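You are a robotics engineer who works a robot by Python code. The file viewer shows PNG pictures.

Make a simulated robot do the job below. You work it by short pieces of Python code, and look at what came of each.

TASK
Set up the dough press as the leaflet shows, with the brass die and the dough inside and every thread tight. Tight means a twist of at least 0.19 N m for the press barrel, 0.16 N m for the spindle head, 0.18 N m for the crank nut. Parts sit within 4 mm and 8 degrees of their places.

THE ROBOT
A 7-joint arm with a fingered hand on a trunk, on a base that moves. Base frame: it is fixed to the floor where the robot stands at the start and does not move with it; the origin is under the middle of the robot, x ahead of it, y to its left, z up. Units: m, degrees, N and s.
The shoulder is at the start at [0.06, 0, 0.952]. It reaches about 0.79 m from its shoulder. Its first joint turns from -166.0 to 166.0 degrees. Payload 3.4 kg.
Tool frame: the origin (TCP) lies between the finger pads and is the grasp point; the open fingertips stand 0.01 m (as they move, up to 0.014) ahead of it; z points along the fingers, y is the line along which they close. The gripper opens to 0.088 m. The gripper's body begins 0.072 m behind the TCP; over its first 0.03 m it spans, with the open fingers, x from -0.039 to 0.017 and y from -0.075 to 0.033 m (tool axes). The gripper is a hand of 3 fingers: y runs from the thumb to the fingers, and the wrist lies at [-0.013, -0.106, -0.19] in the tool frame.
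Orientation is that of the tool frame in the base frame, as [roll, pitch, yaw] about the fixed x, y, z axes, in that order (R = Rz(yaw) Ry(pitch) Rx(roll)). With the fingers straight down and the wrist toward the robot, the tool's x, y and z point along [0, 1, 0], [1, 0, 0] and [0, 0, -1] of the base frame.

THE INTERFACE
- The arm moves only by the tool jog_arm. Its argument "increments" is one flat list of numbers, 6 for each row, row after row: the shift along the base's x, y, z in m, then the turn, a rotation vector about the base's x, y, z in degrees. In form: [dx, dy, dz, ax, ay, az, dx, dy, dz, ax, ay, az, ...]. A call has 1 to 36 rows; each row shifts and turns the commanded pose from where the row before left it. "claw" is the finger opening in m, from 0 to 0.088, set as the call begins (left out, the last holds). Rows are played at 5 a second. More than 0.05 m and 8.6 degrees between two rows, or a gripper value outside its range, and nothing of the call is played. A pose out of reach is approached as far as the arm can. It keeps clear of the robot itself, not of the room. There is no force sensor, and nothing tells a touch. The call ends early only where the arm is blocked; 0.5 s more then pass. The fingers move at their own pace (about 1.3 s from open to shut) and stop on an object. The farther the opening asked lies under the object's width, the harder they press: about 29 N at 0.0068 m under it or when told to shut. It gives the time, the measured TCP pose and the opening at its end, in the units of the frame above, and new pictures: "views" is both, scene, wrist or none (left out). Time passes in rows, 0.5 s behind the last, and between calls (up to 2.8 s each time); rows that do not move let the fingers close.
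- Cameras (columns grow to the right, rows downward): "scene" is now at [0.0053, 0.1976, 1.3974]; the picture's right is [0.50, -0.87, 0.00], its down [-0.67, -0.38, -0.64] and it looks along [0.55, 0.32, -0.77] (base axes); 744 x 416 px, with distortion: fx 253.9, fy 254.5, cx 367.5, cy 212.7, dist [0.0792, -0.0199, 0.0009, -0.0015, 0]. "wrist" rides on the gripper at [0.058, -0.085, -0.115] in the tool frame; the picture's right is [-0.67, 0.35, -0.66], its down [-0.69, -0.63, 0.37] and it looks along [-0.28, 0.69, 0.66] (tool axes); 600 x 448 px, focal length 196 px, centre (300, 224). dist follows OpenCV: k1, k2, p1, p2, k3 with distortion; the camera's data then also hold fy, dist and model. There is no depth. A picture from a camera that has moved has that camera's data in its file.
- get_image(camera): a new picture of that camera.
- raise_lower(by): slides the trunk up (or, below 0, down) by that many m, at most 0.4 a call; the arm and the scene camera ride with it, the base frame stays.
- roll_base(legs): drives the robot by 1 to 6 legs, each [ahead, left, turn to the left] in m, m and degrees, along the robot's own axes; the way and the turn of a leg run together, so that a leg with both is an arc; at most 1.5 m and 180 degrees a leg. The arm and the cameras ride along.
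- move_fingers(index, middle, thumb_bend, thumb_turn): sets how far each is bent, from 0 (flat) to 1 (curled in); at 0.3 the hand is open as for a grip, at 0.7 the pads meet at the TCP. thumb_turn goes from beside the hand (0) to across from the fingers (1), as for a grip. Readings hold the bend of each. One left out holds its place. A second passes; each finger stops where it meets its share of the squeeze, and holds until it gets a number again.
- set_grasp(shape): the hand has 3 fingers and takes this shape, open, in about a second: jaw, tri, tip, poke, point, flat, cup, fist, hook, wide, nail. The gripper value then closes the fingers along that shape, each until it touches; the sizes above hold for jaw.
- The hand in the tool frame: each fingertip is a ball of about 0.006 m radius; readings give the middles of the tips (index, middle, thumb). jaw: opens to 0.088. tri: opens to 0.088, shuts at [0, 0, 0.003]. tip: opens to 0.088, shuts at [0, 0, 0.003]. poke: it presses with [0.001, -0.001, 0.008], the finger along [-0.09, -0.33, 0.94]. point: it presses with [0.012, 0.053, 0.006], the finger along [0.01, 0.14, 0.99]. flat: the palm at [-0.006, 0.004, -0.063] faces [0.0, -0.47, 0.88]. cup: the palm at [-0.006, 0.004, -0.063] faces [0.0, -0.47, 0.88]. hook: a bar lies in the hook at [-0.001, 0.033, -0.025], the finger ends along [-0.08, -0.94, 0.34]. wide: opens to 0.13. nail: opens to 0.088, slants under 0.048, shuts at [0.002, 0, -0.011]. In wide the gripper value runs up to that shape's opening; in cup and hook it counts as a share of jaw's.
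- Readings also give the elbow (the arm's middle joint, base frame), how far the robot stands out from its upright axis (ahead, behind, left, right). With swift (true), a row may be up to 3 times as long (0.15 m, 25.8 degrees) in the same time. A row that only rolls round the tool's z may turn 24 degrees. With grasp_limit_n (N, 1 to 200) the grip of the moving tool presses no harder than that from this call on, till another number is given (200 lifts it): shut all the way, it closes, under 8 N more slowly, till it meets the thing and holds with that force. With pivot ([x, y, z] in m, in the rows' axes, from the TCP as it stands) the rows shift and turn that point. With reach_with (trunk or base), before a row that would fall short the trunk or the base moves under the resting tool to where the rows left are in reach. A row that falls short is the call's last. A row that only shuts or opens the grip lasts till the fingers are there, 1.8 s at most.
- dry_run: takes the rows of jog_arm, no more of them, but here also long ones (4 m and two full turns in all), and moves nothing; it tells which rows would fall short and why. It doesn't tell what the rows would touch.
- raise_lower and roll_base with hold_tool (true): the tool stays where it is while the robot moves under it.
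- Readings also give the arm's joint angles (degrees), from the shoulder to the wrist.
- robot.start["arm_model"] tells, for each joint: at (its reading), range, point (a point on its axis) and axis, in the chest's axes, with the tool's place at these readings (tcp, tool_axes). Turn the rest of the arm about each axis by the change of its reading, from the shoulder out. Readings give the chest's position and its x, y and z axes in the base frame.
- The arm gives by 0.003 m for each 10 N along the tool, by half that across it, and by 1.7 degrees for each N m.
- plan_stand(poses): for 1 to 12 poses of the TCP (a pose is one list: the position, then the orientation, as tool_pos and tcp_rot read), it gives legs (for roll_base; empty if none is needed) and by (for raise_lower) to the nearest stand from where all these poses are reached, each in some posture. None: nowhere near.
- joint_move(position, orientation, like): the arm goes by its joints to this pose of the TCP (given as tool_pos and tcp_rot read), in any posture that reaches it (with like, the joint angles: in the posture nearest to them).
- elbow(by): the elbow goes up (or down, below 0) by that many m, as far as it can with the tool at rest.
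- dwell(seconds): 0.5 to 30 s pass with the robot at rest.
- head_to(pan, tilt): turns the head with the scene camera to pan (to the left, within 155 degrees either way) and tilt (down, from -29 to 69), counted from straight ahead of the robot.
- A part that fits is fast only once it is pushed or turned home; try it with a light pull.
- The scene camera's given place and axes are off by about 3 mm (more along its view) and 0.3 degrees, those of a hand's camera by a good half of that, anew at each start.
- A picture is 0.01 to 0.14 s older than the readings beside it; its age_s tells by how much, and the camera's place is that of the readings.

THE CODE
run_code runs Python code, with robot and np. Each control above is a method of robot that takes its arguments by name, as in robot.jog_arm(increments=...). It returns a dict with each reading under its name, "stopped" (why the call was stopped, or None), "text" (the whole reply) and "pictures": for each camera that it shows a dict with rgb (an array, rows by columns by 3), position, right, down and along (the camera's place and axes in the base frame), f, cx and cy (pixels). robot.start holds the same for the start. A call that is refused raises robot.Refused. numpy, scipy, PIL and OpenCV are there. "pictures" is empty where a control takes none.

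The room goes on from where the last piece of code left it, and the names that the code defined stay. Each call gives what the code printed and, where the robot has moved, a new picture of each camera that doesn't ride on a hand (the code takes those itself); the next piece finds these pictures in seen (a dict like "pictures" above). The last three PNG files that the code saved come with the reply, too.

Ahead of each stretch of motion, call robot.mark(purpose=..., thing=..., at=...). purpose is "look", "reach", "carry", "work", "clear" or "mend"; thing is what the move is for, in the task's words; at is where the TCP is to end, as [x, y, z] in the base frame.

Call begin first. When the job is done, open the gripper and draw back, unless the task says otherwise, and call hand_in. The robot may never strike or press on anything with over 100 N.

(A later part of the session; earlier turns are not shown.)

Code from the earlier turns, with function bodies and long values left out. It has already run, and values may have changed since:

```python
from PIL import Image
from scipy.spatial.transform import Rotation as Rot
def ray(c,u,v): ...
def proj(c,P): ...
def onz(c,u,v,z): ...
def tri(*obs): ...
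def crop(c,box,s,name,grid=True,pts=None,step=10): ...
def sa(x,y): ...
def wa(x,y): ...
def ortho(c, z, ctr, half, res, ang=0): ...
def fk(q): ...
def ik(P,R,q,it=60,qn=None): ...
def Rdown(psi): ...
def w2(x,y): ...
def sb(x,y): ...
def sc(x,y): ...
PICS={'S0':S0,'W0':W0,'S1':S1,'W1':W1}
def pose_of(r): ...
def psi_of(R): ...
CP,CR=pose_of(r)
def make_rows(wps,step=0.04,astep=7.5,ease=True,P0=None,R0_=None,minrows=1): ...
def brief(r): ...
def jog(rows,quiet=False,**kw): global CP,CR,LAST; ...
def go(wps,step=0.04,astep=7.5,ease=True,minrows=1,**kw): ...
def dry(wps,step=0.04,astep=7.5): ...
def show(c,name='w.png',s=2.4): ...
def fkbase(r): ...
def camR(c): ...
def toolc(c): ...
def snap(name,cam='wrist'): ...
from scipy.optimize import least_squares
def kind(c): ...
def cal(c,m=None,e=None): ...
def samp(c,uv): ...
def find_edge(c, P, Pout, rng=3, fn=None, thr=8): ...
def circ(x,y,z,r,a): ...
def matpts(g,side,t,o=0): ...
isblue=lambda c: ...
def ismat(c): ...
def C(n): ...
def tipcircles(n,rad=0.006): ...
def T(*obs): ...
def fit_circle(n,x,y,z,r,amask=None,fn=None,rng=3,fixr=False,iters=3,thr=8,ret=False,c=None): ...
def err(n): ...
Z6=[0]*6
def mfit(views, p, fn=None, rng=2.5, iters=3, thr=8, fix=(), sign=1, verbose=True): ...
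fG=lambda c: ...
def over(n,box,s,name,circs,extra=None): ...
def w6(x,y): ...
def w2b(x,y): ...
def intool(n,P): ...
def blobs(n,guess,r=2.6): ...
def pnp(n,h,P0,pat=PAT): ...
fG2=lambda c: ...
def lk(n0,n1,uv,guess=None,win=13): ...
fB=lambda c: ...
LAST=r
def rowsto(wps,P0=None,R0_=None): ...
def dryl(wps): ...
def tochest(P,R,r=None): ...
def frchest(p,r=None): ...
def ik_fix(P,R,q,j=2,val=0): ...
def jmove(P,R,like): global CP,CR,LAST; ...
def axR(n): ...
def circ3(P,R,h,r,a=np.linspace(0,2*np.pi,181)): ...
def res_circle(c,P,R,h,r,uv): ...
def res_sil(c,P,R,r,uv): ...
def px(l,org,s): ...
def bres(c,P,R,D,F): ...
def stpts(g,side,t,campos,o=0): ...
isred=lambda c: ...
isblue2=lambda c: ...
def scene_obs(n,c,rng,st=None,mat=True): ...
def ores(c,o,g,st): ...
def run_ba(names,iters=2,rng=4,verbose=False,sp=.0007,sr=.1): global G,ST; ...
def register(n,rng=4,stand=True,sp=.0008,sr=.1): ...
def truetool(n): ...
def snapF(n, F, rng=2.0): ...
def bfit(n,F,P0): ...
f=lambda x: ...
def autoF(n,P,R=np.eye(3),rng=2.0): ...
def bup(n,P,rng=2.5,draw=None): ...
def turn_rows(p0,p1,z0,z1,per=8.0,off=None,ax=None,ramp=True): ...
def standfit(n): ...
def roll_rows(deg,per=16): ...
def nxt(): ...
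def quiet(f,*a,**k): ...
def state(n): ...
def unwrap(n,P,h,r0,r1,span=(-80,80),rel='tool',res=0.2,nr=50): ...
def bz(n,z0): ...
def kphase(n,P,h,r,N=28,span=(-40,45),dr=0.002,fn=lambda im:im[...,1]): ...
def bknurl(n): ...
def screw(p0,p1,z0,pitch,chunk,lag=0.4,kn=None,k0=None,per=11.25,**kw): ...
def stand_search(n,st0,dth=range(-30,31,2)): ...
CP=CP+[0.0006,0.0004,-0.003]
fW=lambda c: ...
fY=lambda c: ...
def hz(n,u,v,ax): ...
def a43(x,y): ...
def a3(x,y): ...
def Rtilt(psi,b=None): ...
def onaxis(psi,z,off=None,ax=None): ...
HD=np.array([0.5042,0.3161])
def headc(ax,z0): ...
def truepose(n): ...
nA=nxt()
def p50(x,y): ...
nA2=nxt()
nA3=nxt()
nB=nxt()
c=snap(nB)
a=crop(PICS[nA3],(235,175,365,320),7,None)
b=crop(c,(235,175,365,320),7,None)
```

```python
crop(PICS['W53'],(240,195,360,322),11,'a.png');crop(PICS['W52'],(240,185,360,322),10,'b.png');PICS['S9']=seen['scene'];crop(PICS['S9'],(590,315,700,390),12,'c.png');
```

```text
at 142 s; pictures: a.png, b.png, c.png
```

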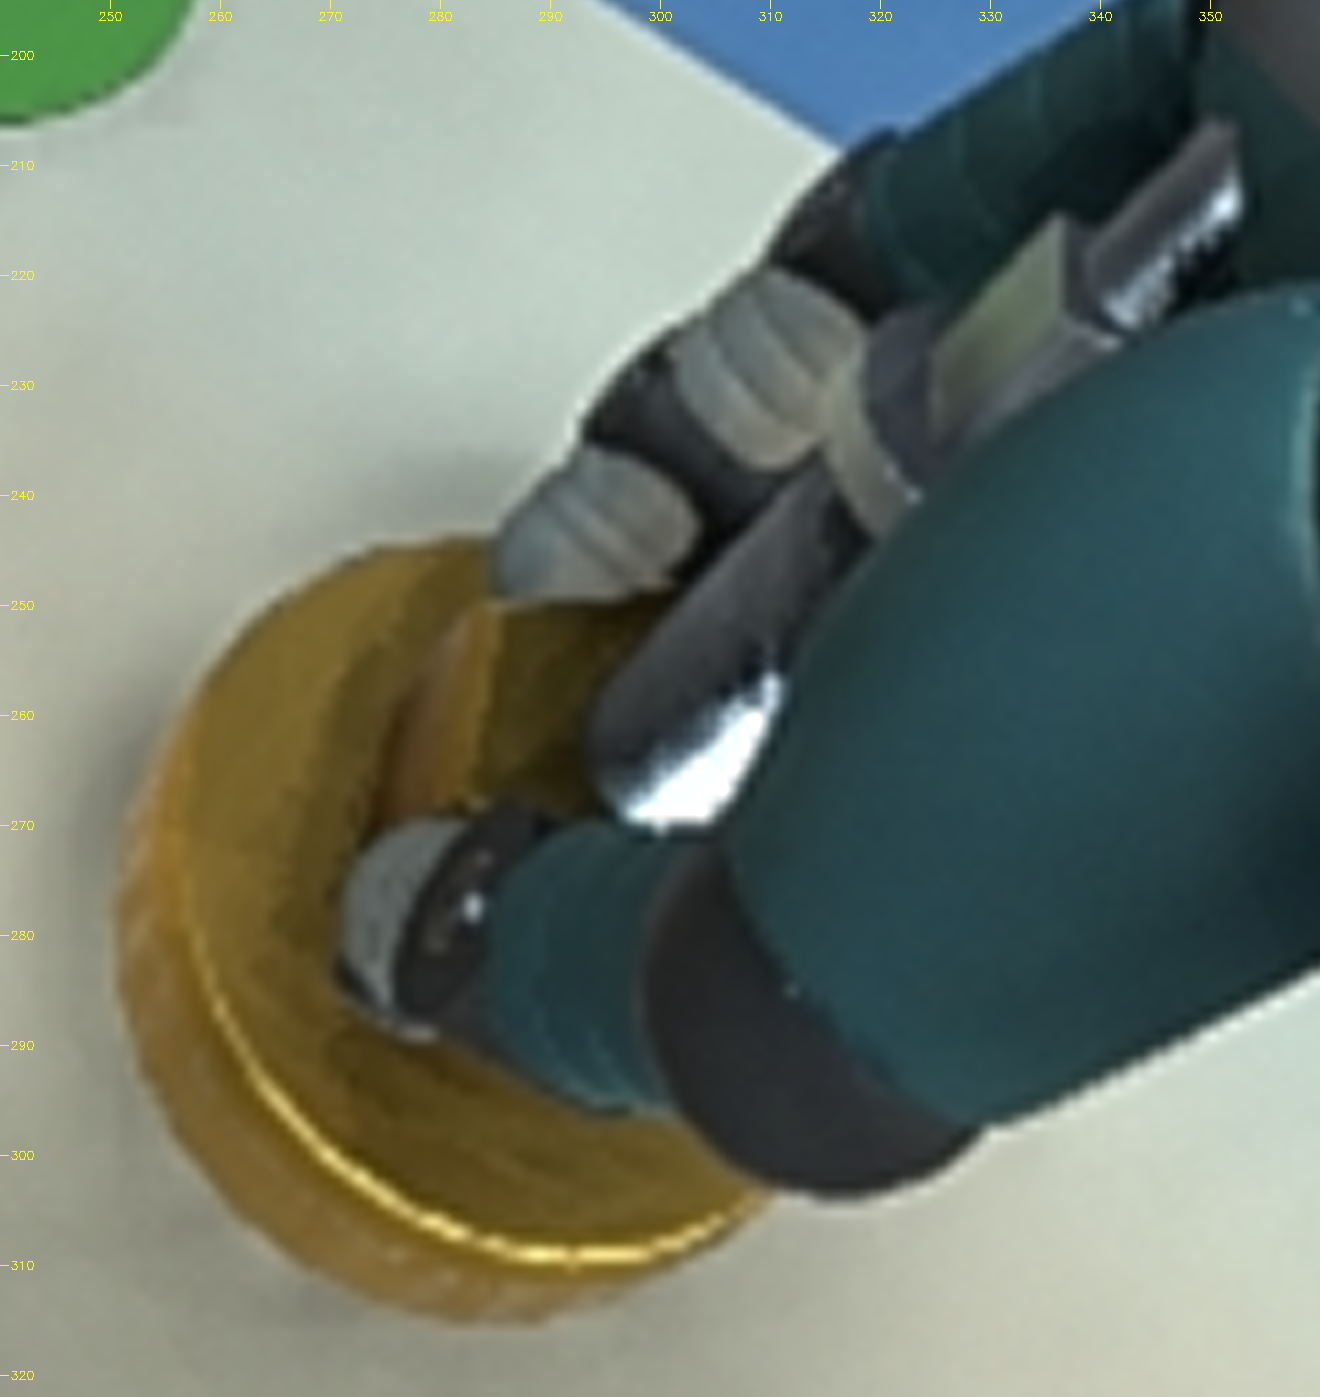

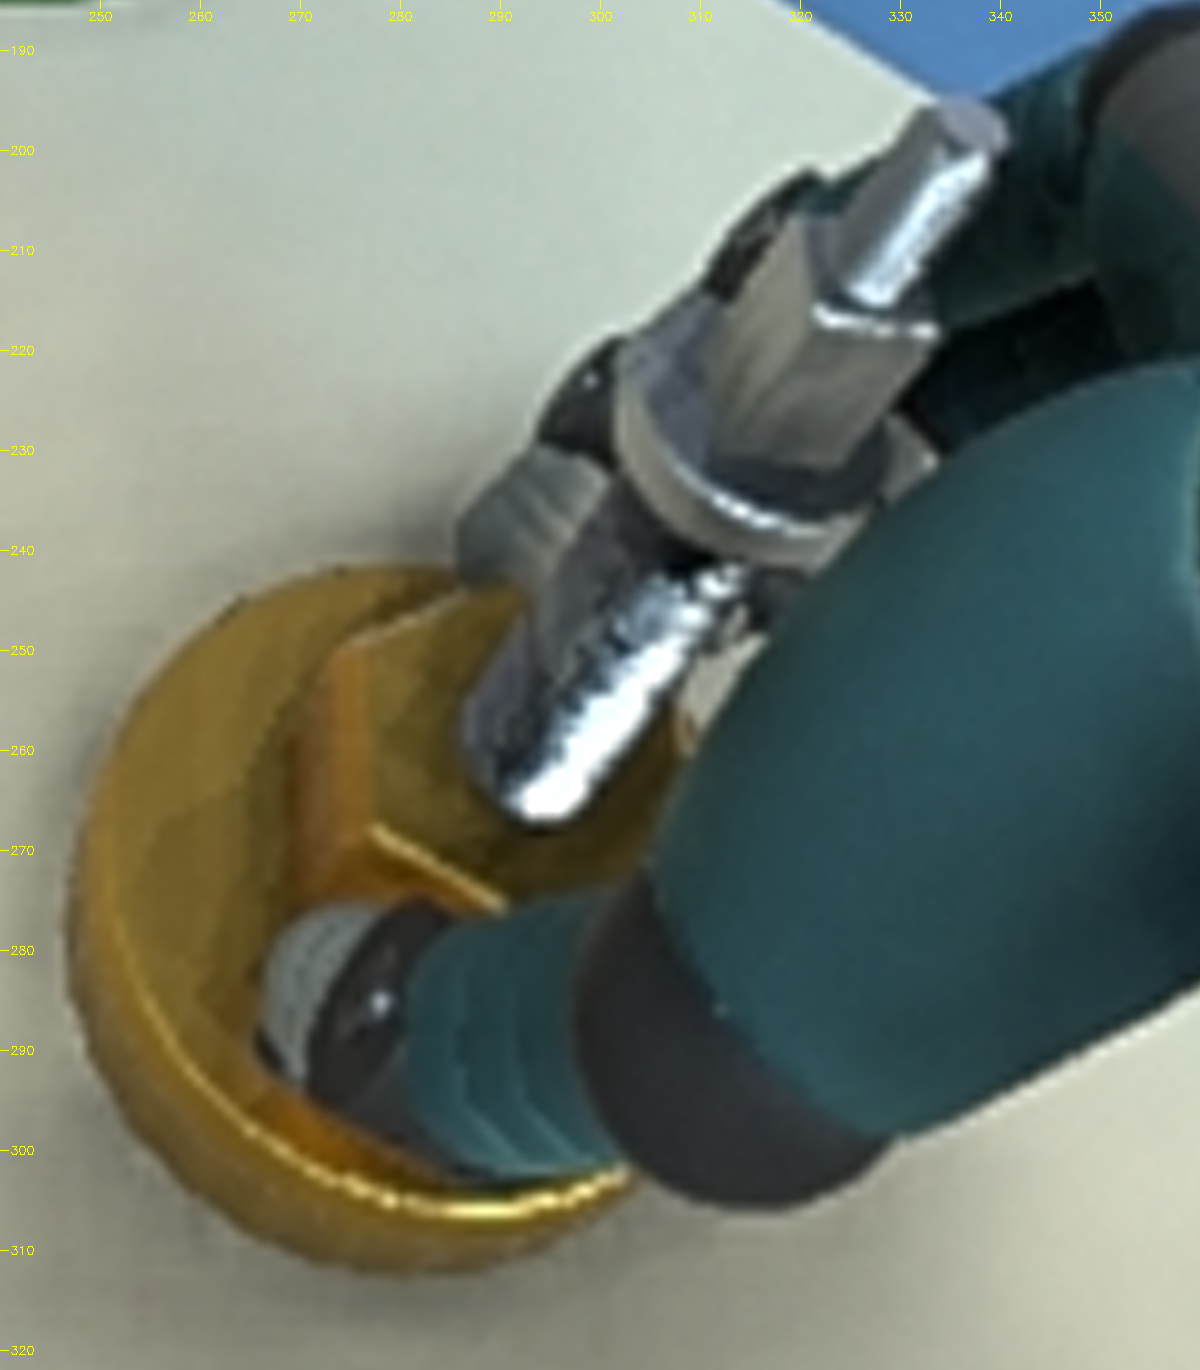

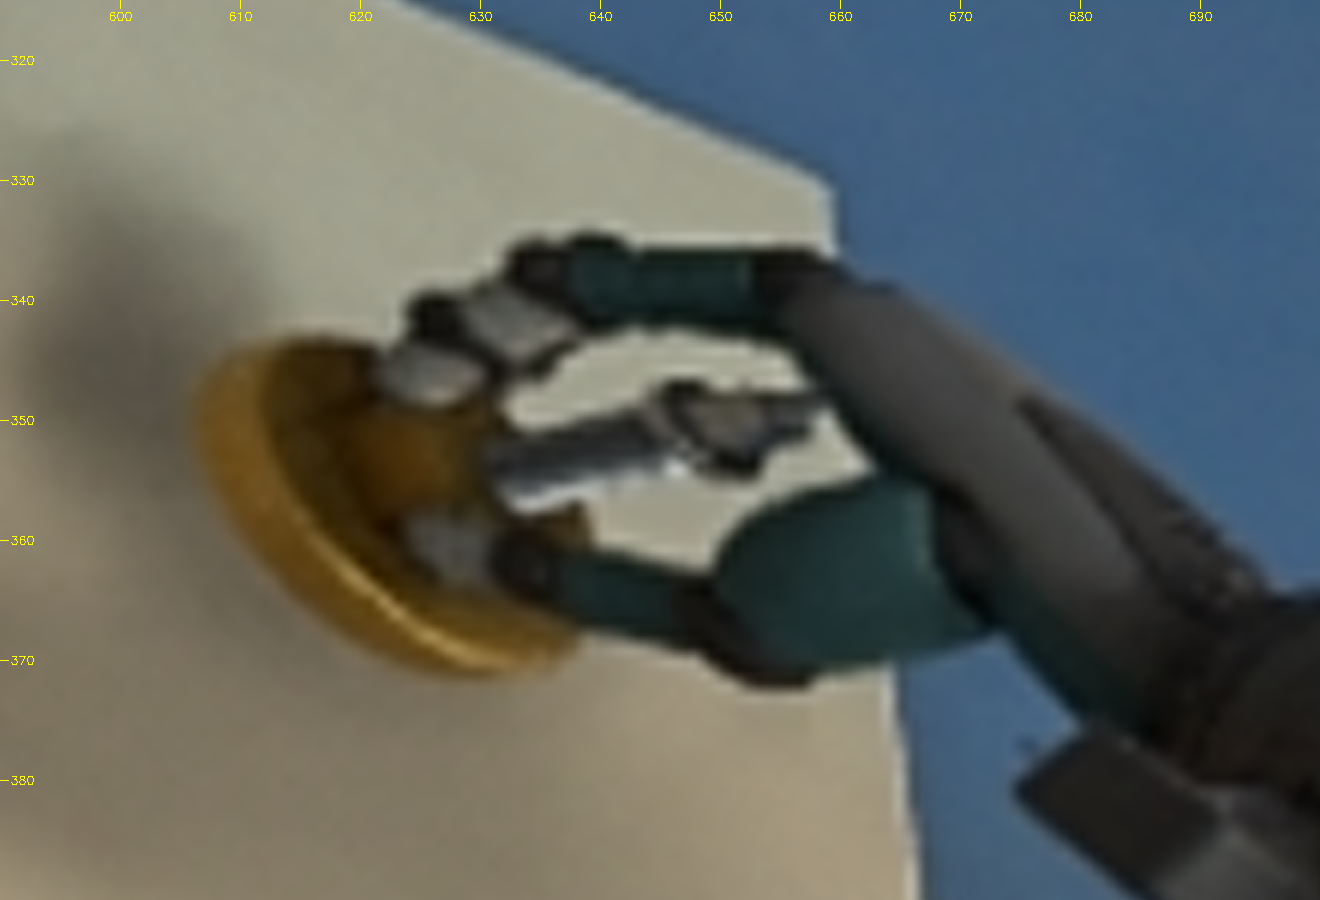

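```python
H50=dict(top=px([(440,627),(340,660),(275,730),(255,830),(270,890),(305,950)],(215,150),7)[3:],far=px([(440,627),(380,640),(320,675),(275,730)],(215,150),7),bot=px([(228,860),(232,920),(258,980),(300,1040)],(215,150),7),
 pts=px([(742,370),(762,433),(843,447),(864,296)],(215,150),7))
H52=dict(top=px([(110,960),(150,1040),(220,1110),(320,1175),(400,1203),(480,1211),(560,1200)],(240,185),10),far=px([(430,566),(340,570),(240,605),(160,675)],(240,185),10),bot=px([(68,930),(85,1030),(130,1115),(220,1210),(320,1262),(420,1276),(500,1265)],(240,185),10),
 pts=px([(803,215),(817,312),(938,330),(968,123)],(240,185),10))
H53=dict(top=px([(185,900),(215,1000),(270,1095),(350,1175),(450,1230),(570,1256),(680,1243),(740,1212)],(240,195),11),far=px([(470,537),(390,545),(300,590),(230,660)],(240,195),11),bot=px([(118,920),(125,1030),(170,1135),(250,1235),(360,1303),(490,1326),(570,1316)],(240,195),11),
 pts=px([(1062,215),(1060,315),(1125,345),(1238,165)],(240,195),11))
def Rz(a): return Rot.from_euler('z',a,degrees=True).as_matrix()
HDIM=dict(ht=0.0147,rt=0.0283,rf=0.0295,hf=0.0135,rb=0.0293,hs=0.0917,s=0.0036,hp=0.1035)
def hres(c,P,R,F,D=HDIM,wp=None):
    out=[]
    for k,(h,r) in dict(top=(D['ht'],D['rt']),far=(D['hf'],D['rf']),bot=(0,D['rb'])).items():
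        if k in F: out.append(res_circle(c,P,R,h,r,F[k]))
    s=D['s'];M=np.array([[-s,s,D['hs']],[-s,-s,D['hs']],[s,-s,D['hs']],[0,0,D['hp']]])
    if 'pts' in F:
        e=proj(c,P+M@R.T)-F['pts'];e=e*(np.array(wp)[:,None] if wp is not None else 1);out.append(e.ravel())
    return np.concatenate(out)
def hfit(n,F,P0,yaw0,wp=None):
    c=C(n);f=lambda x:hres(c,x[:3],axR([x[3],x[4],1])@Rz(x[5]),F,wp=wp)
    s=least_squares(f,np.r_[P0,0,0,yaw0],x_scale=[1e-3]*3+[.01]*2+[1],loss='soft_l1',f_scale=0.5);R=axR([s.x[3],s.x[4],1]);t,Rt_=truepose(n)
    print(n,'base',s.x[:3],'tilt %.2f toward %.0f'%(np.degrees(np.arccos(R[2,2])),np.degrees(np.arctan2(R[1,2],R[0,2]))),'yaw %.1f'%s.x[5],'rms %.2f'%s.fun.std(),'| tool: base',Rt_.T@(s.x[:3]-t),'axis',Rt_.T@R[:,2],'tip',Rt_.T@(s.x[:3]+0.1035*R[:,2]-t));return s.x[:3],R@Rz(s.x[5])
hfit('W50',H50,[*HD,.7685],-33+0)
hfit('W52',H52,[*HD,.7685],-33)
Ph,Rh=hfit('W53',H53,[*HD,.805],-33,wp=[1,1,0.2,0.6])
for n,(P_,R_) in (('W52',quiet(hfit,'W52',H52,[*HD,.7685],-33)),('W53',(Ph,Rh))):
    t,Rt_=truepose(n);print(n,[(R_.T@(t+Rt_@q-P_)*1e3).round(1).tolist() for q in PICS[n]['tips']])
```

```text
W50 base [0.5053 0.3164 0.767 ] tilt 0.37 toward 3 yaw -31.5 rms 0.38 | tool: base [-0.013   0.0004  0.0269] axis [ 0.3746  0.0053 -0.9272] tip [ 0.0258  0.0009 -0.0691]
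W52 base [0.5049 0.3137 0.7692] tilt 0.64 toward -153 yaw -35.1 rms 0.49 | tool: base [-0.0134 -0.0018  0.0268] axis [ 0.3766 -0.0122 -0.9263] tip [ 0.0256 -0.0031 -0.0691]
W53 base [0.5073 0.3095 0.8063] tilt 4.61 toward -50 yaw -50.1 rms 0.44 | tool: base [-0.0175 -0.0016  0.0277] axis [ 0.3033  0.0153 -0.9528] tip [ 0.0139 -0.     -0.0709]
W52 [[2.0, 20.6, 29.3], [13.7, 14.8, 22.9], [-12.6, -16.0, 28.2]]
W53 [[-9.0, 15.2, 30.9], [4.9, 17.9, 26.0], [-11.4, -14.7, 29.1]]
at 142 s; pictures: none, as the robot has not moved
```

```python
robot.mark(purpose='mend',thing='spindle head',at=[0.505,0.316,0.80])
t,Rt_=truepose('W53');lever=Ph-t;Rfix=axR(Rh[:,2]).T
foot=CP+lever+[0,0,0.7692-Ph[2]-0.0005];P1=foot-Rfix@lever;R1=Rfix@CR
go([(P1+[0,0,0.008],R1),(P1,R1)],step=0.008,astep=2,quiet=True)
jog([[0,0,0.0005,0,0,0],Z6],claw=0.046)
n=nxt();c=snap(n);register(n);crop(c,(240,180,365,322),10,'a.png');
```

```text
t 145.2 pos [0.5032 0.3166 0.8017] psi 27.1 rot [178.9, -17.5, 117.4] w 0.0446 stop None 
   err mm [-0.9 -0.7 -1.6] rot err [-0.02  0.01  0.03] q [64.1, 59.6, 18.9, 87.3, 45.1, 35.6, -91.1] 
   tips [[0.0047, 0.0287, 0.0029], [-0.0104, 0.0288, 0.0031], [-0.0002, -0.0297, 0.0034]] bend [0.49, 0.49, 0.49, 1.0]
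W54 rest pose [0.5036 0.3186 0.8021] psi 27.06 err mm [-0.5  1.3 -1.2] rot err [-0.21  0.07  0.02]
reg W54 [0.99 1.3  0.53] [ 0.03 -0.11 -0.05] [(0, 49, 0.07, 0.34), (5, 14, -0.52, 0.58), (1, 14, -0.02, 0.27), (2, 14, -0.33, 0.16), (3, 20, -0.08, 0.2), (8, 9, -1.89, 0.21), (4, 38, -0.12, 0.44)]
at 145 s; pictures: scene, a.png
```

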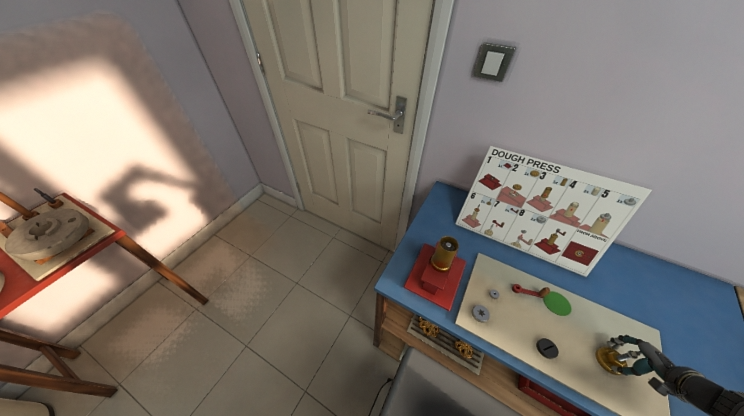

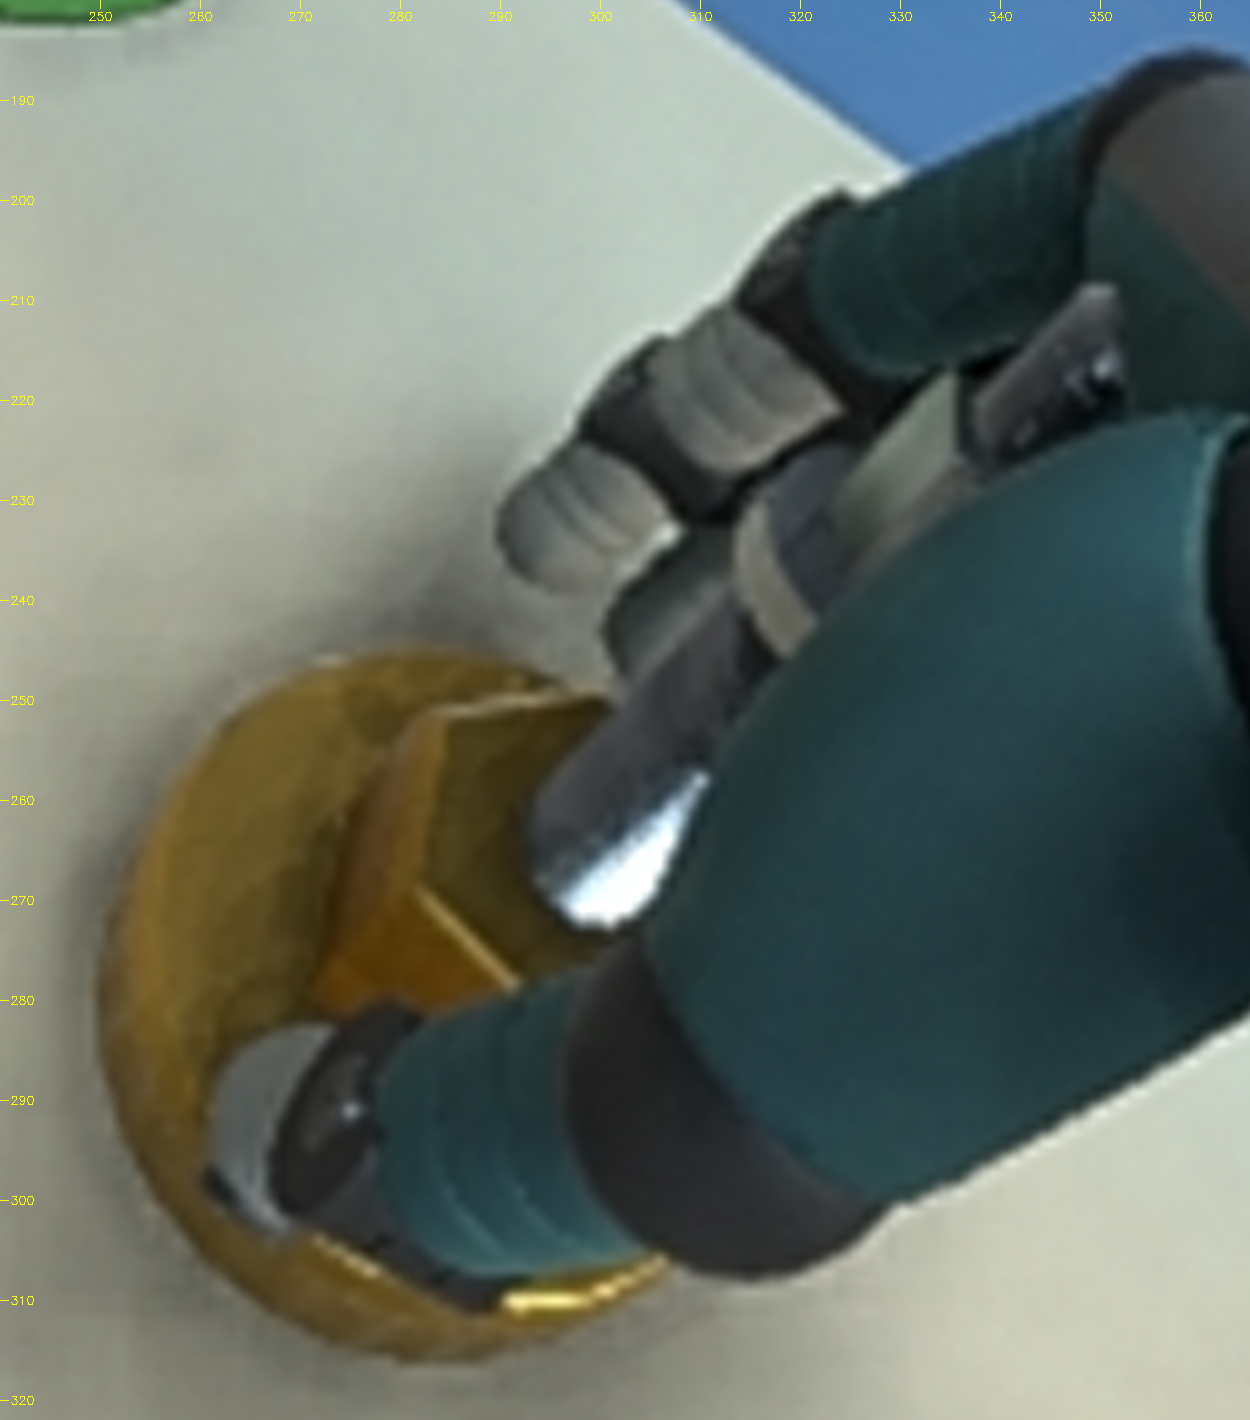

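```python
def hres(c,P,R,F,D=HDIM,wp=None):
    out=[]
    for k,(h,r) in dict(top=(D['ht'],D['rt']),far=(D['hf'],D['rf']),bot=(0,D['rb'])).items():
        if k in F: out.append(res_circle(c,P,R,h,r,F[k]))
    s=D['s'];M=np.array([[-s,s,D['hs']],[-s,-s,D['hs']],[s,-s,D['hs']],[0,0,D['hp']]])
    if 'pts' in F:
        e=proj(c,P+M@R.T)-F['pts'];e=e*(np.array(wp)[:,None] if wp is not None else 1);out.append(e.ravel())
    for a,uv in F.get('hex',[]):
        out.append(proj(c,P+R@circ(0,0,0.0343,0.0149,np.radians([a]))[0])[0]-uv)
    return np.concatenate(out)
H50['hex']=list(zip((150,210,270),px([(438,678),(443,803),(568,873)],(215,150),7)))
H52['hex']=list(zip((150,210),px([(358,643),(373,828)],(240,185),10)))
o=(240,180)
H54=dict(top=px([(320,1243),(375,1270),(520,1301),(580,1298),(640,1276)],o,10),far=px([(480,657),(400,648),(310,665),(235,712),(180,780)],o,10),bot=px([(103,960),(103,1060),(135,1160),(205,1260),(310,1335),(440,1363),(540,1345)],o,10),
 pts=px([(957,372),(960,460),(1050,500),(1125,330)],o,10),hex=list(zip((150,210),px([(443,716),(420,892)],o,10))))
hfit('W50',H50,[*HD,.7685],-33);hfit('W52',H52,[*HD,.7685],-33)
Ph,Rh=hfit('W54',H54,[*HD,.7685],-50,wp=[1,.5,0,0.0])
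c=C('W54');s=least_squares(lambda x:hres(c,x[:3],Rz(x[3]),H54,wp=[1,.5,0,0]),[*Ph,-50],x_scale=[1e-3]*3+[1],loss='soft_l1',f_scale=.5);print(s.x,s.fun.std())
for n_,F_,w_ in (('W50',H50,None),('W52',H52,None)):
    c=C(n_);s2=least_squares(lambda x:hres(c,x[:3],Rz(x[3]),F_),[*HD,.7685,-33],x_scale=[1e-3]*3+[1],loss='soft_l1',f_scale=.5);t,Rt_=truepose(n_);print(n_,s2.x,'TCP-base',t-s2.x[:3],[(Rz(s2.x[3]+60).T@(t+Rt_@q-s2.x[:3])*1e3).round(1).tolist() for q in PICS[n_]['tips']])
print(truepose('W54')[0]-CP)
```

```text
W50 base [0.5055 0.3167 0.7665] tilt 0.66 toward -3 yaw -33.6 rms 0.37 | tool: base [-0.013   0.0007  0.0274] axis [ 0.3716  0.0093 -0.9283] tip [ 0.0255  0.0016 -0.0687]
W52 base [0.5049 0.3137 0.7693] tilt 0.64 toward -152 yaw -34.9 rms 0.49 | tool: base [-0.0134 -0.0018  0.0268] axis [ 0.3764 -0.0122 -0.9264] tip [ 0.0256 -0.0031 -0.0691]
W54 base [0.5062 0.3094 0.7694] tilt 0.61 toward -143 yaw -46.4 rms 0.20 | tool: base [-0.0172 -0.0023  0.0281] axis [ 0.2974  0.0049 -0.9547] tip [ 0.0136 -0.0018 -0.0708]
[  0.5061   0.3093   0.7691 -45.8466] 0.26406463070830927
W50 [  0.5053   0.3163   0.7676 -34.1528] TCP-base [-0.0012  0.0017  0.0292] [[30.8, 8.5, 27.2], [31.0, -3.6, 22.1], [-32.1, 2.7, 25.8]]
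W52 [  0.505    0.3137   0.7684 -34.8012] TCP-base [0.0004 0.0029 0.0307] [[18.4, 8.5, 30.4], [19.3, -4.5, 24.0], [-20.6, 3.0, 28.8]]
[-0.      0.0001 -0.002 ]
at 145 s; pictures: none, as the robot has not moved
```

```python
BETA=20;OFF=GP=np.array([-0.002,-0.0005,0.003]);HD=np.array([0.5061,0.3093])
CP=CP+[0,0,-0.0017]
Pg,Rg=onaxis(14,0.769+0.027,ax=HD)
go([(Pg,Rg)],step=0.003,astep=4,claw=0.046)
n=nxt();c=snap(n);register(n);print(truepose(n)[0]-Pg)
t,Rt_=truepose(n);print([(Rz(14).T@(t+Rt_@q-[*HD,0.769])*1e3).round(1).tolist() for q in c['tips']])
over(n,(240,180,365,322),10,'a.png',headc(HD,0.769),extra=np.array([*HD,.769])+circ(0,0,0.0343,0.0149,np.radians(np.array([150,210,270])-46)));
```

```text
t 146.7 pos [0.5054 0.311  0.8007] psi 13.8 rot [-179.9, -19.8, 103.8] w 0.0446 stop None 
   err mm [-1.   0.8  1.2] rot err [-0.22  0.04 -0.17] q [66.9, 58.3, 20.9, 92.3, 52.1, 27.4, -87.9] 
   tips [[0.0047, 0.0287, 0.0029], [-0.0104, 0.0288, 0.0031], [-0.0002, -0.0297, 0.0034]] bend [0.49, 0.49, 0.49, 1.0]
W55 rest pose [0.505  0.3111 0.7999] psi 13.93 err mm [-1.4  0.9  0.4] rot err [-0.39  0.26 -0.07]
reg W55 [0.67 0.44 0.18] [ 0.15 -0.05  0.  ] [(0, 56, 0.06, 0.17), (1, 7, 0.0, 0.18), (2, 5, 0.47, 0.13), (3, 20, -0.08, 0.14), (4, 38, -0.08, 0.39)]
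[-0.0009  0.0005  0.0004]
[[28.4, 6.9, 29.6], [28.5, -7.2, 24.3], [-30.0, 2.5, 27.7]]
at 147 s; pictures: scene, a.png
```

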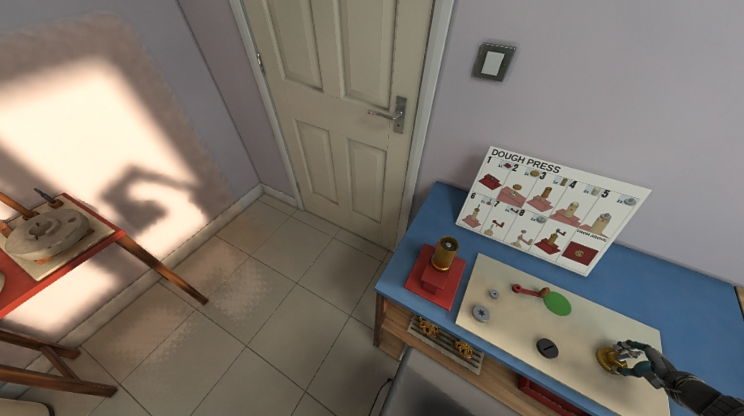

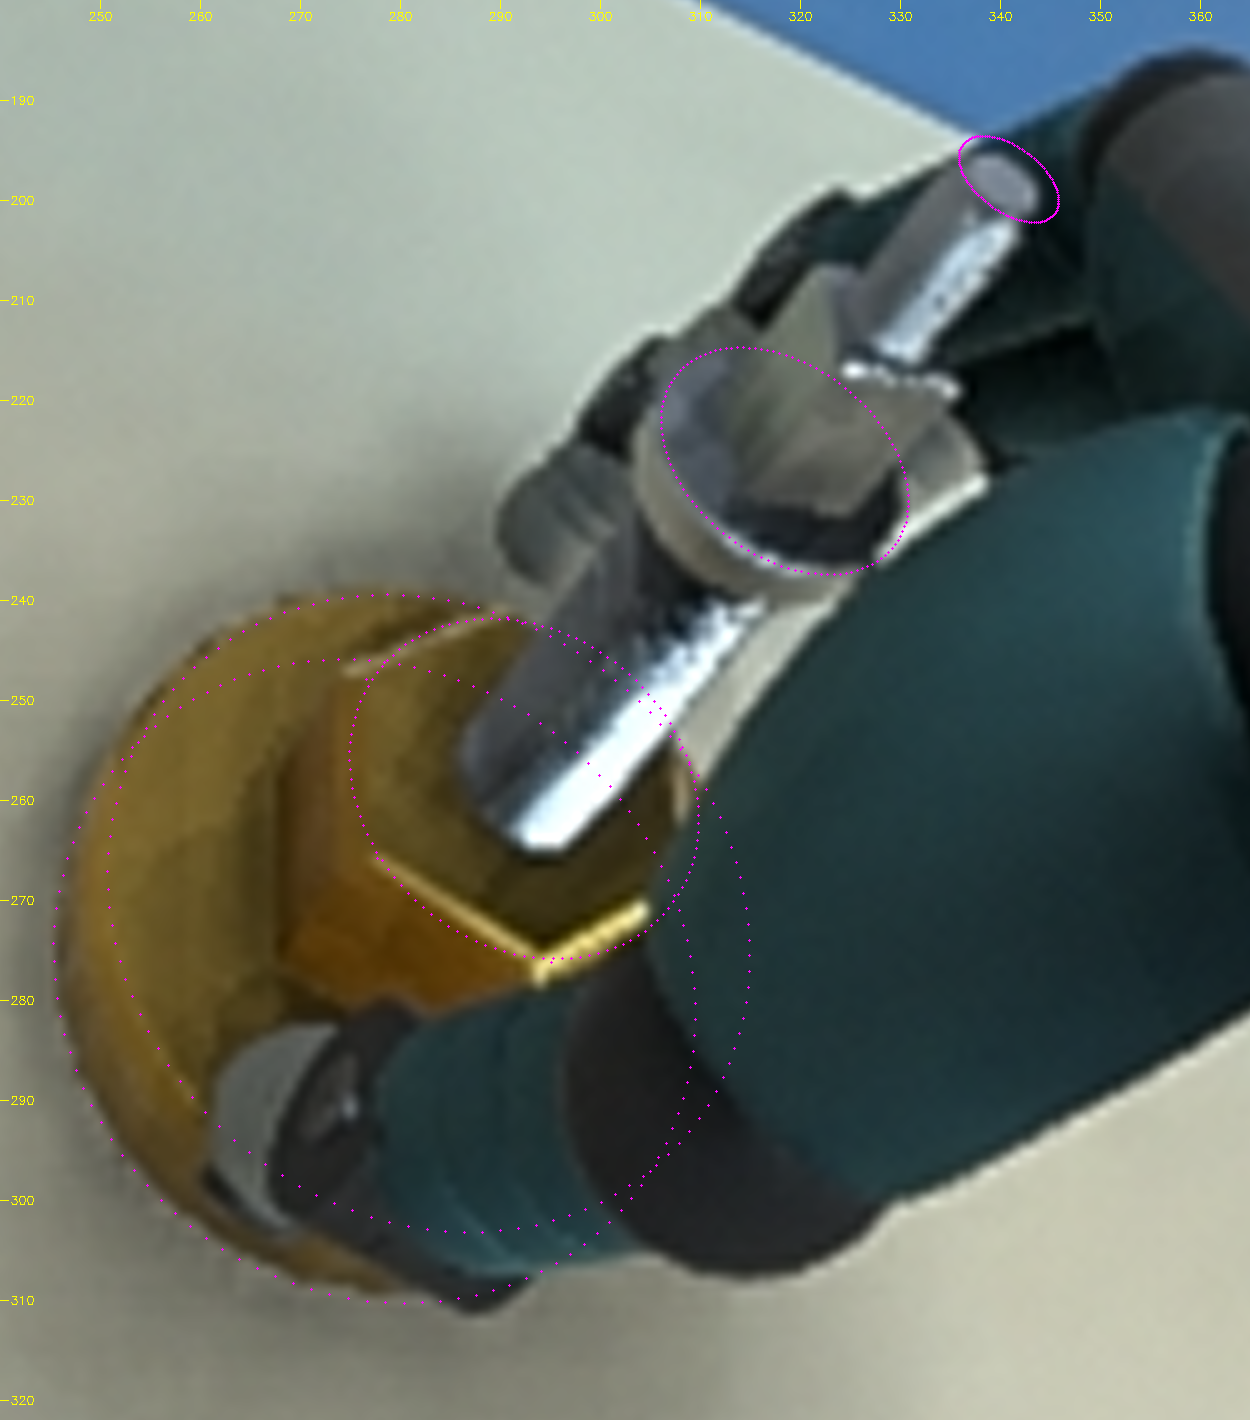

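```python
jog([Z6,Z6],claw=0.021)
nA=nxt();c=snap(nA);register(nA)
robot.mark(purpose='carry',thing='spindle head',at=[0.3297,0.7384,0.975])
go([(CP+[0,0,0.04],CR)],step=0.014)
nB=nxt();c=snap(nB);register(nB)
a=crop(PICS[nA],(235,175,365,320),7,None);b=crop(c,(235,175,365,320),7,None);Image.fromarray(np.hstack([a,b])).save('d.png')
```

```text
t 148.4 pos [0.5057 0.311  0.8006] psi 13.8 rot [-179.9, -19.8, 103.8] w 0.0223 stop None 
   err mm [-0.7  0.8  1.1] rot err [-0.22  0.04 -0.17] q [67.0, 58.3, 21.0, 92.3, 52.2, 27.2, -88.0] 
   tips [[0.0059, 0.0181, 0.0035], [-0.0094, 0.0184, 0.0029], [-0.0005, -0.0177, 0.0023]] bend [0.59, 0.59, 0.58, 1.0]
W56 rest pose [0.5053 0.3111 0.7999] psi 13.84 err mm [-1.1  0.9  0.4] rot err [-0.38  0.19 -0.16]
reg W56 [0.45 0.47 0.4 ] [0.11 0.   0.07] [(0, 57, 0.09, 0.15), (1, 7, 0.03, 0.14), (2, 4, 0.36, 0.13), (3, 20, -0.11, 0.12), (4, 38, -0.08, 0.36)]
t 149.9 pos [0.5068 0.3106 0.8396] psi 13.9 rot [-179.8, -19.8, 103.8] w 0.0231 stop None 
   err mm [0.4 0.4 0.1] rot err [-0.24  0.13 -0.13] q [66.0, 51.2, 19.8, 95.0, 50.9, 30.2, -83.0] 
   tips [[0.005, 0.0183, 0.004], [-0.0094, 0.0184, 0.0029], [-0.0005, -0.02, 0.0031]] bend [0.59, 0.59, 0.59, 1.0]
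W57 rest pose [0.5065 0.3103 0.8405] psi 13.89 err mm [0.2 0.1 1. ] rot err [-0.49  0.2  -0.11]
reg W57 [0.04 0.93 1.12] [ 0.08 -0.03  0.14] [(0, 56, 0.01, 0.15), (1, 15, 0.01, 0.09), (2, 8, 0.28, 0.06), (3, 25, -0.09, 0.15), (4, 38, 0.03, 0.36)]
at 150 s; pictures: scene, d.png
```

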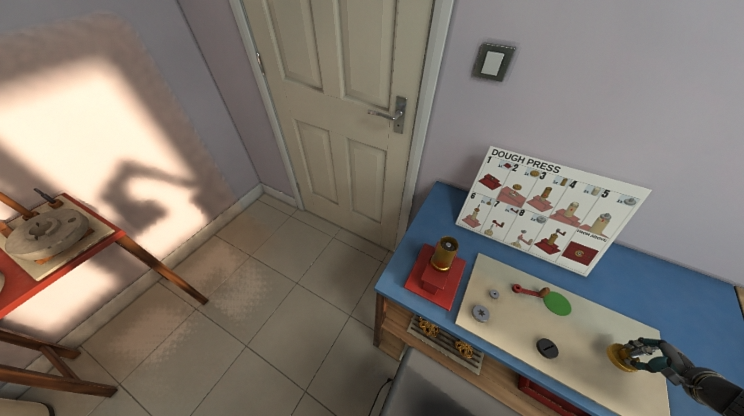

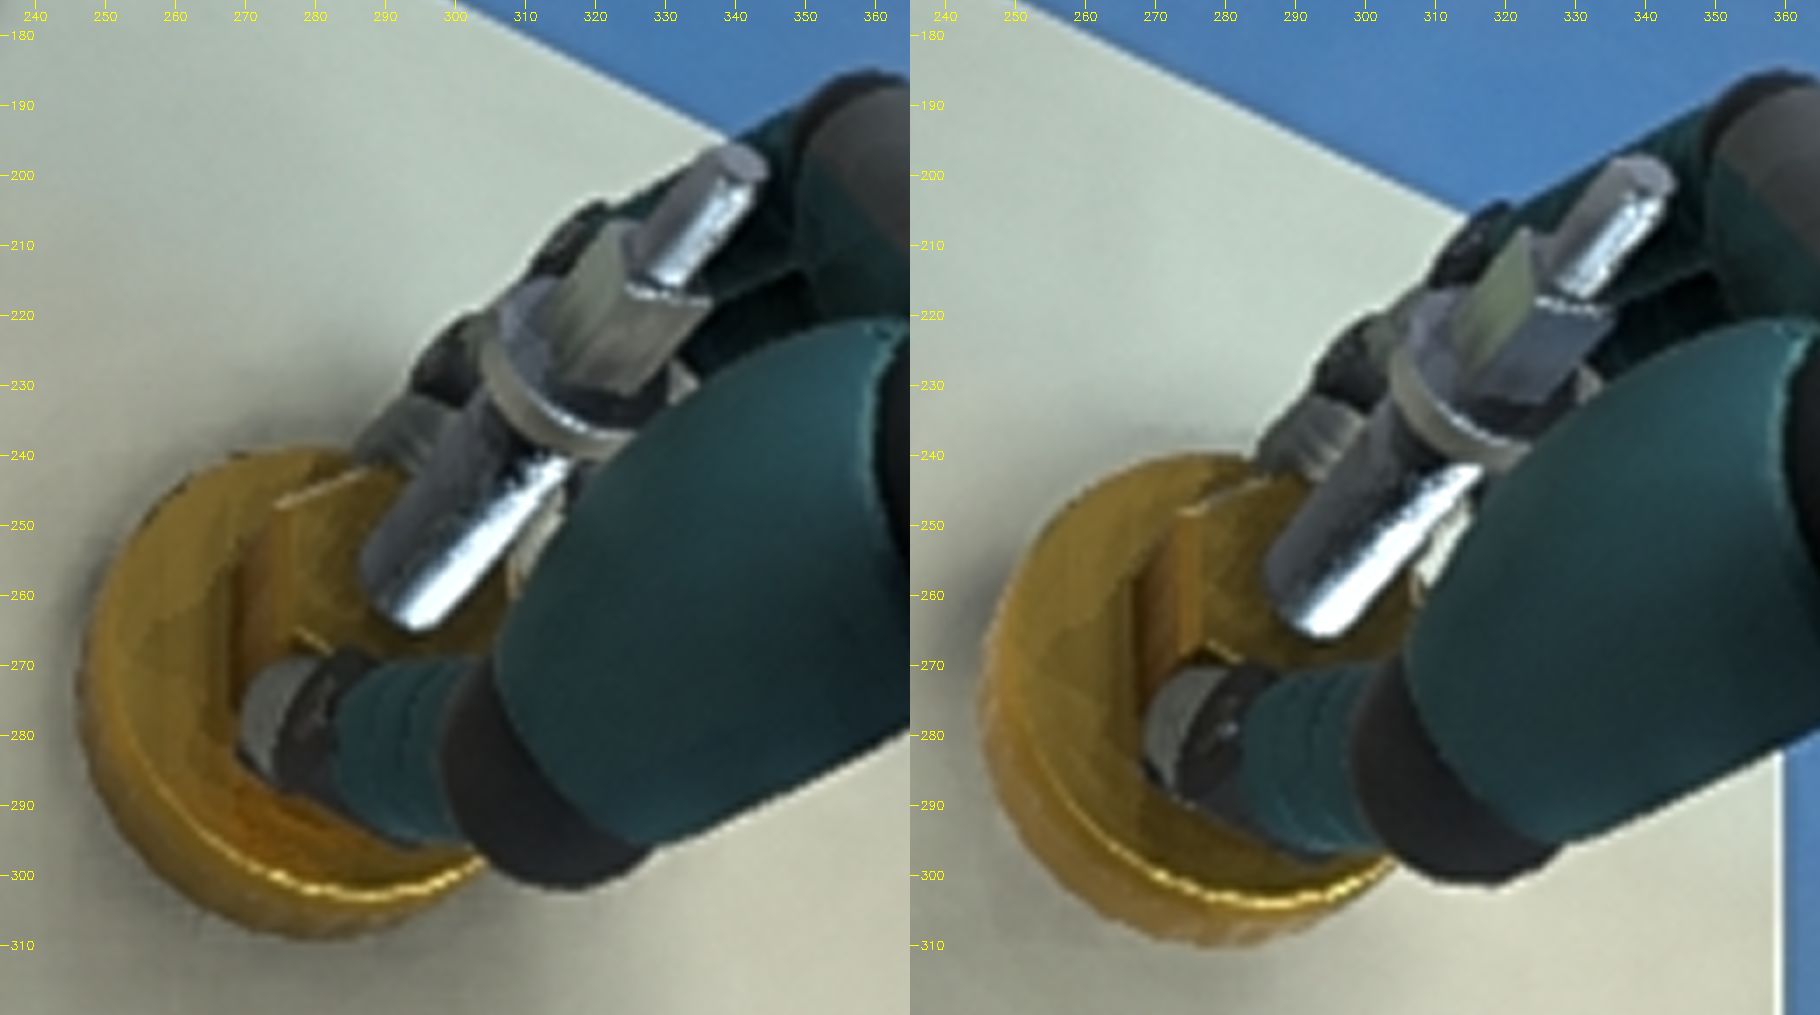

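```python
wp=[onaxis(25,0.92,ax=[0.495,0.34]),onaxis(60,0.99,ax=[0.45,0.45]),onaxis(110,1.01,ax=[0.385,0.60]),onaxis(150,1.005,ax=[0.335,0.725]),onaxis(158,0.996),onaxis(160,0.987)]
dryl(wp+[onaxis(160,0.972)]+[onaxis(p_,0.972) for p_ in range(145,-150,-15)])
go(wp,step=0.03,astep=7)
nC=nxt();c=snap(nC);register(nC)
crop(c,(205,180,365,335),8,'a.png');print(LAST['text'])
```

```text
would fall short: row 27 (row 27: joint 6, 7 at its end (1 is at the shoulder); short by 0.001 m and 11.0 degrees; no clear posture reaches the last pose from here; it does with the base 0.1 m ahead and 0.0 to the left; it does with the tool turned by [9.0, -11.0, 5.0] degrees about the base axes; with reach_with the robot looks for a place from which the rows are in reach)
t 156.1 pos [0.3274 0.7369 0.9917] psi 159.9 rot [-180.0, -20.0, -110.1] w 0.0231 stop None 
   err mm [-1.5 -0.9  1.2] rot err [-0.  -0.  -0.1] q [-4.2, 64.3, 37.9, 43.0, -3.0, 107.9, -98.3] 
   tips [[0.005, 0.0183, 0.004], [-0.0089, 0.0186, 0.0029], [0.0007, -0.0198, 0.0033]] bend [0.59, 0.59, 0.59, 1.0]
W58 rest pose [0.3289 0.7377 0.9919] psi 159.81 err mm [-0.  -0.1  1.4] rot err [ 0.13 -0.19 -0.19]
reg W58 [-0.2   0.66  0.71] [-0.04 -0.03 -0.03] [(5, 35, -0.06, 0.4), (1, 24, 0.05, 0.13), (6, 11, -0.46, 0.17), (7, 17, 0.06, 0.27), (8, 35, 0.0, 0.17)]
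time: 156.1
tool_pos: [0.3274, 0.7369, 0.9917]
tcp_rot: [-180.0, -20.0, -110.1]
width: 0.0231
shape: jaw
bend: [0.59, 0.59, 0.59, 1.0]
fingertips: [[0.005, 0.0183, 0.004], [-0.0089, 0.0186, 0.0029], [0.0007, -0.0198, 0.0033]]
joint angles: [-4.2, 64.3, 37.9, 43.0, -3.0, 107.9, -98.3]
elbow: [0.2515, 0.5381, 1.1888]
joints allow a turn about the tool's z of: [230.0, 0.0]
trunk travel left (down, up): [-0.575, 0.015]
robot x, y, heading: [-0.0162, 0.3813, 23.1]
stands out: [0.644, 0.258, 0.27, 0.264]
chest position: [-0.0153, 0.3824, 1.1017]
chest axes: [[0.9195, 0.3932, -0.0003], [-0.3932, 0.9195, -0.0009], [-0.0001, 0.0009, 1.0]]
head pan, tilt: [29.8, 50.3]
at 156 s; pictures: scene, a.png
```

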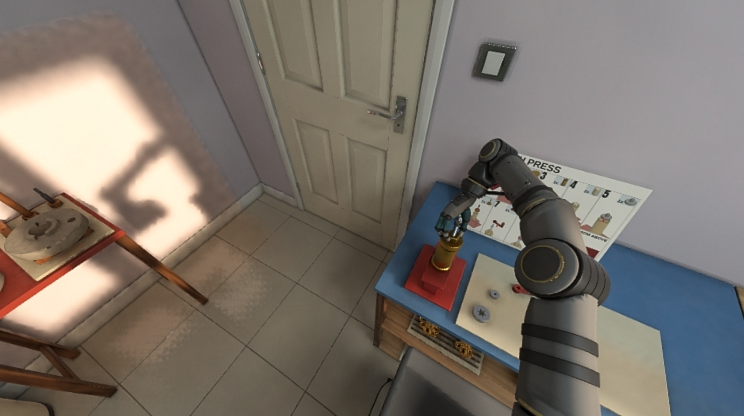

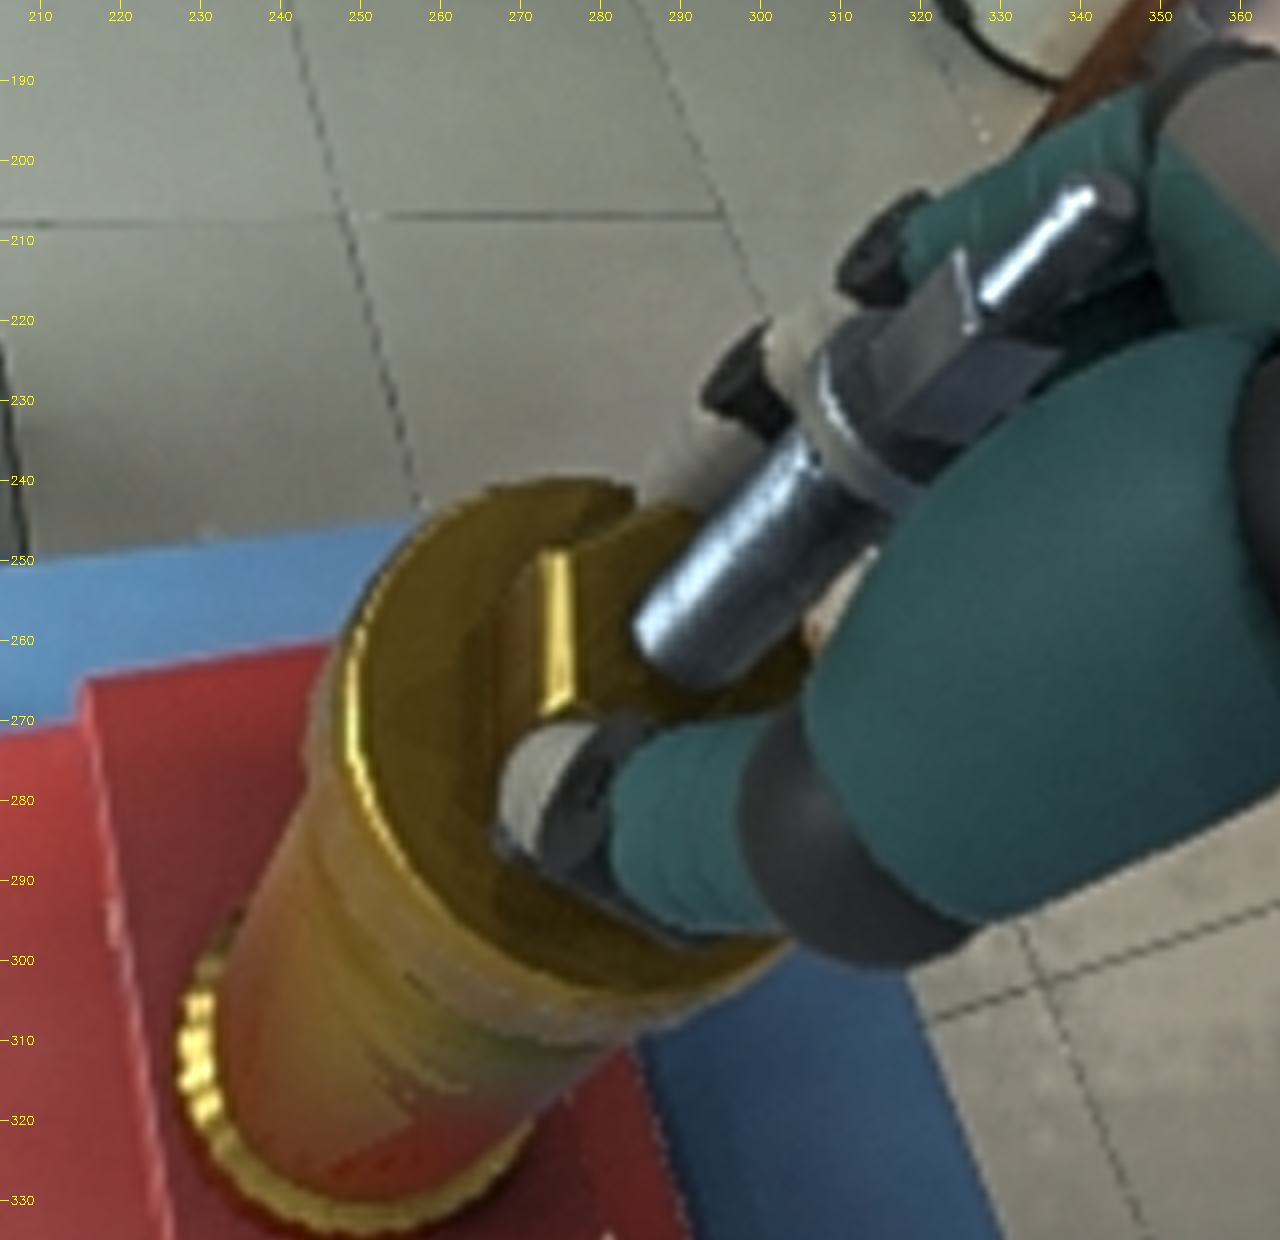

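```python
def crop2(c,box,s,name,gamma=0.75,pts=None):
    d=dict(c);d['rgb']=np.clip((c['rgb']/255.)**gamma*255,0,255).astype(np.uint8);return crop(d,box,s,name,pts=pts)
crop2(PICS[nC],(235,192,355,320),11,'a.png');PICS['S10']=seen['scene'];crop(PICS['S10'],(420,200,480,280),14,'b.png');
```

```text
at 156 s; pictures: a.png, b.png
```

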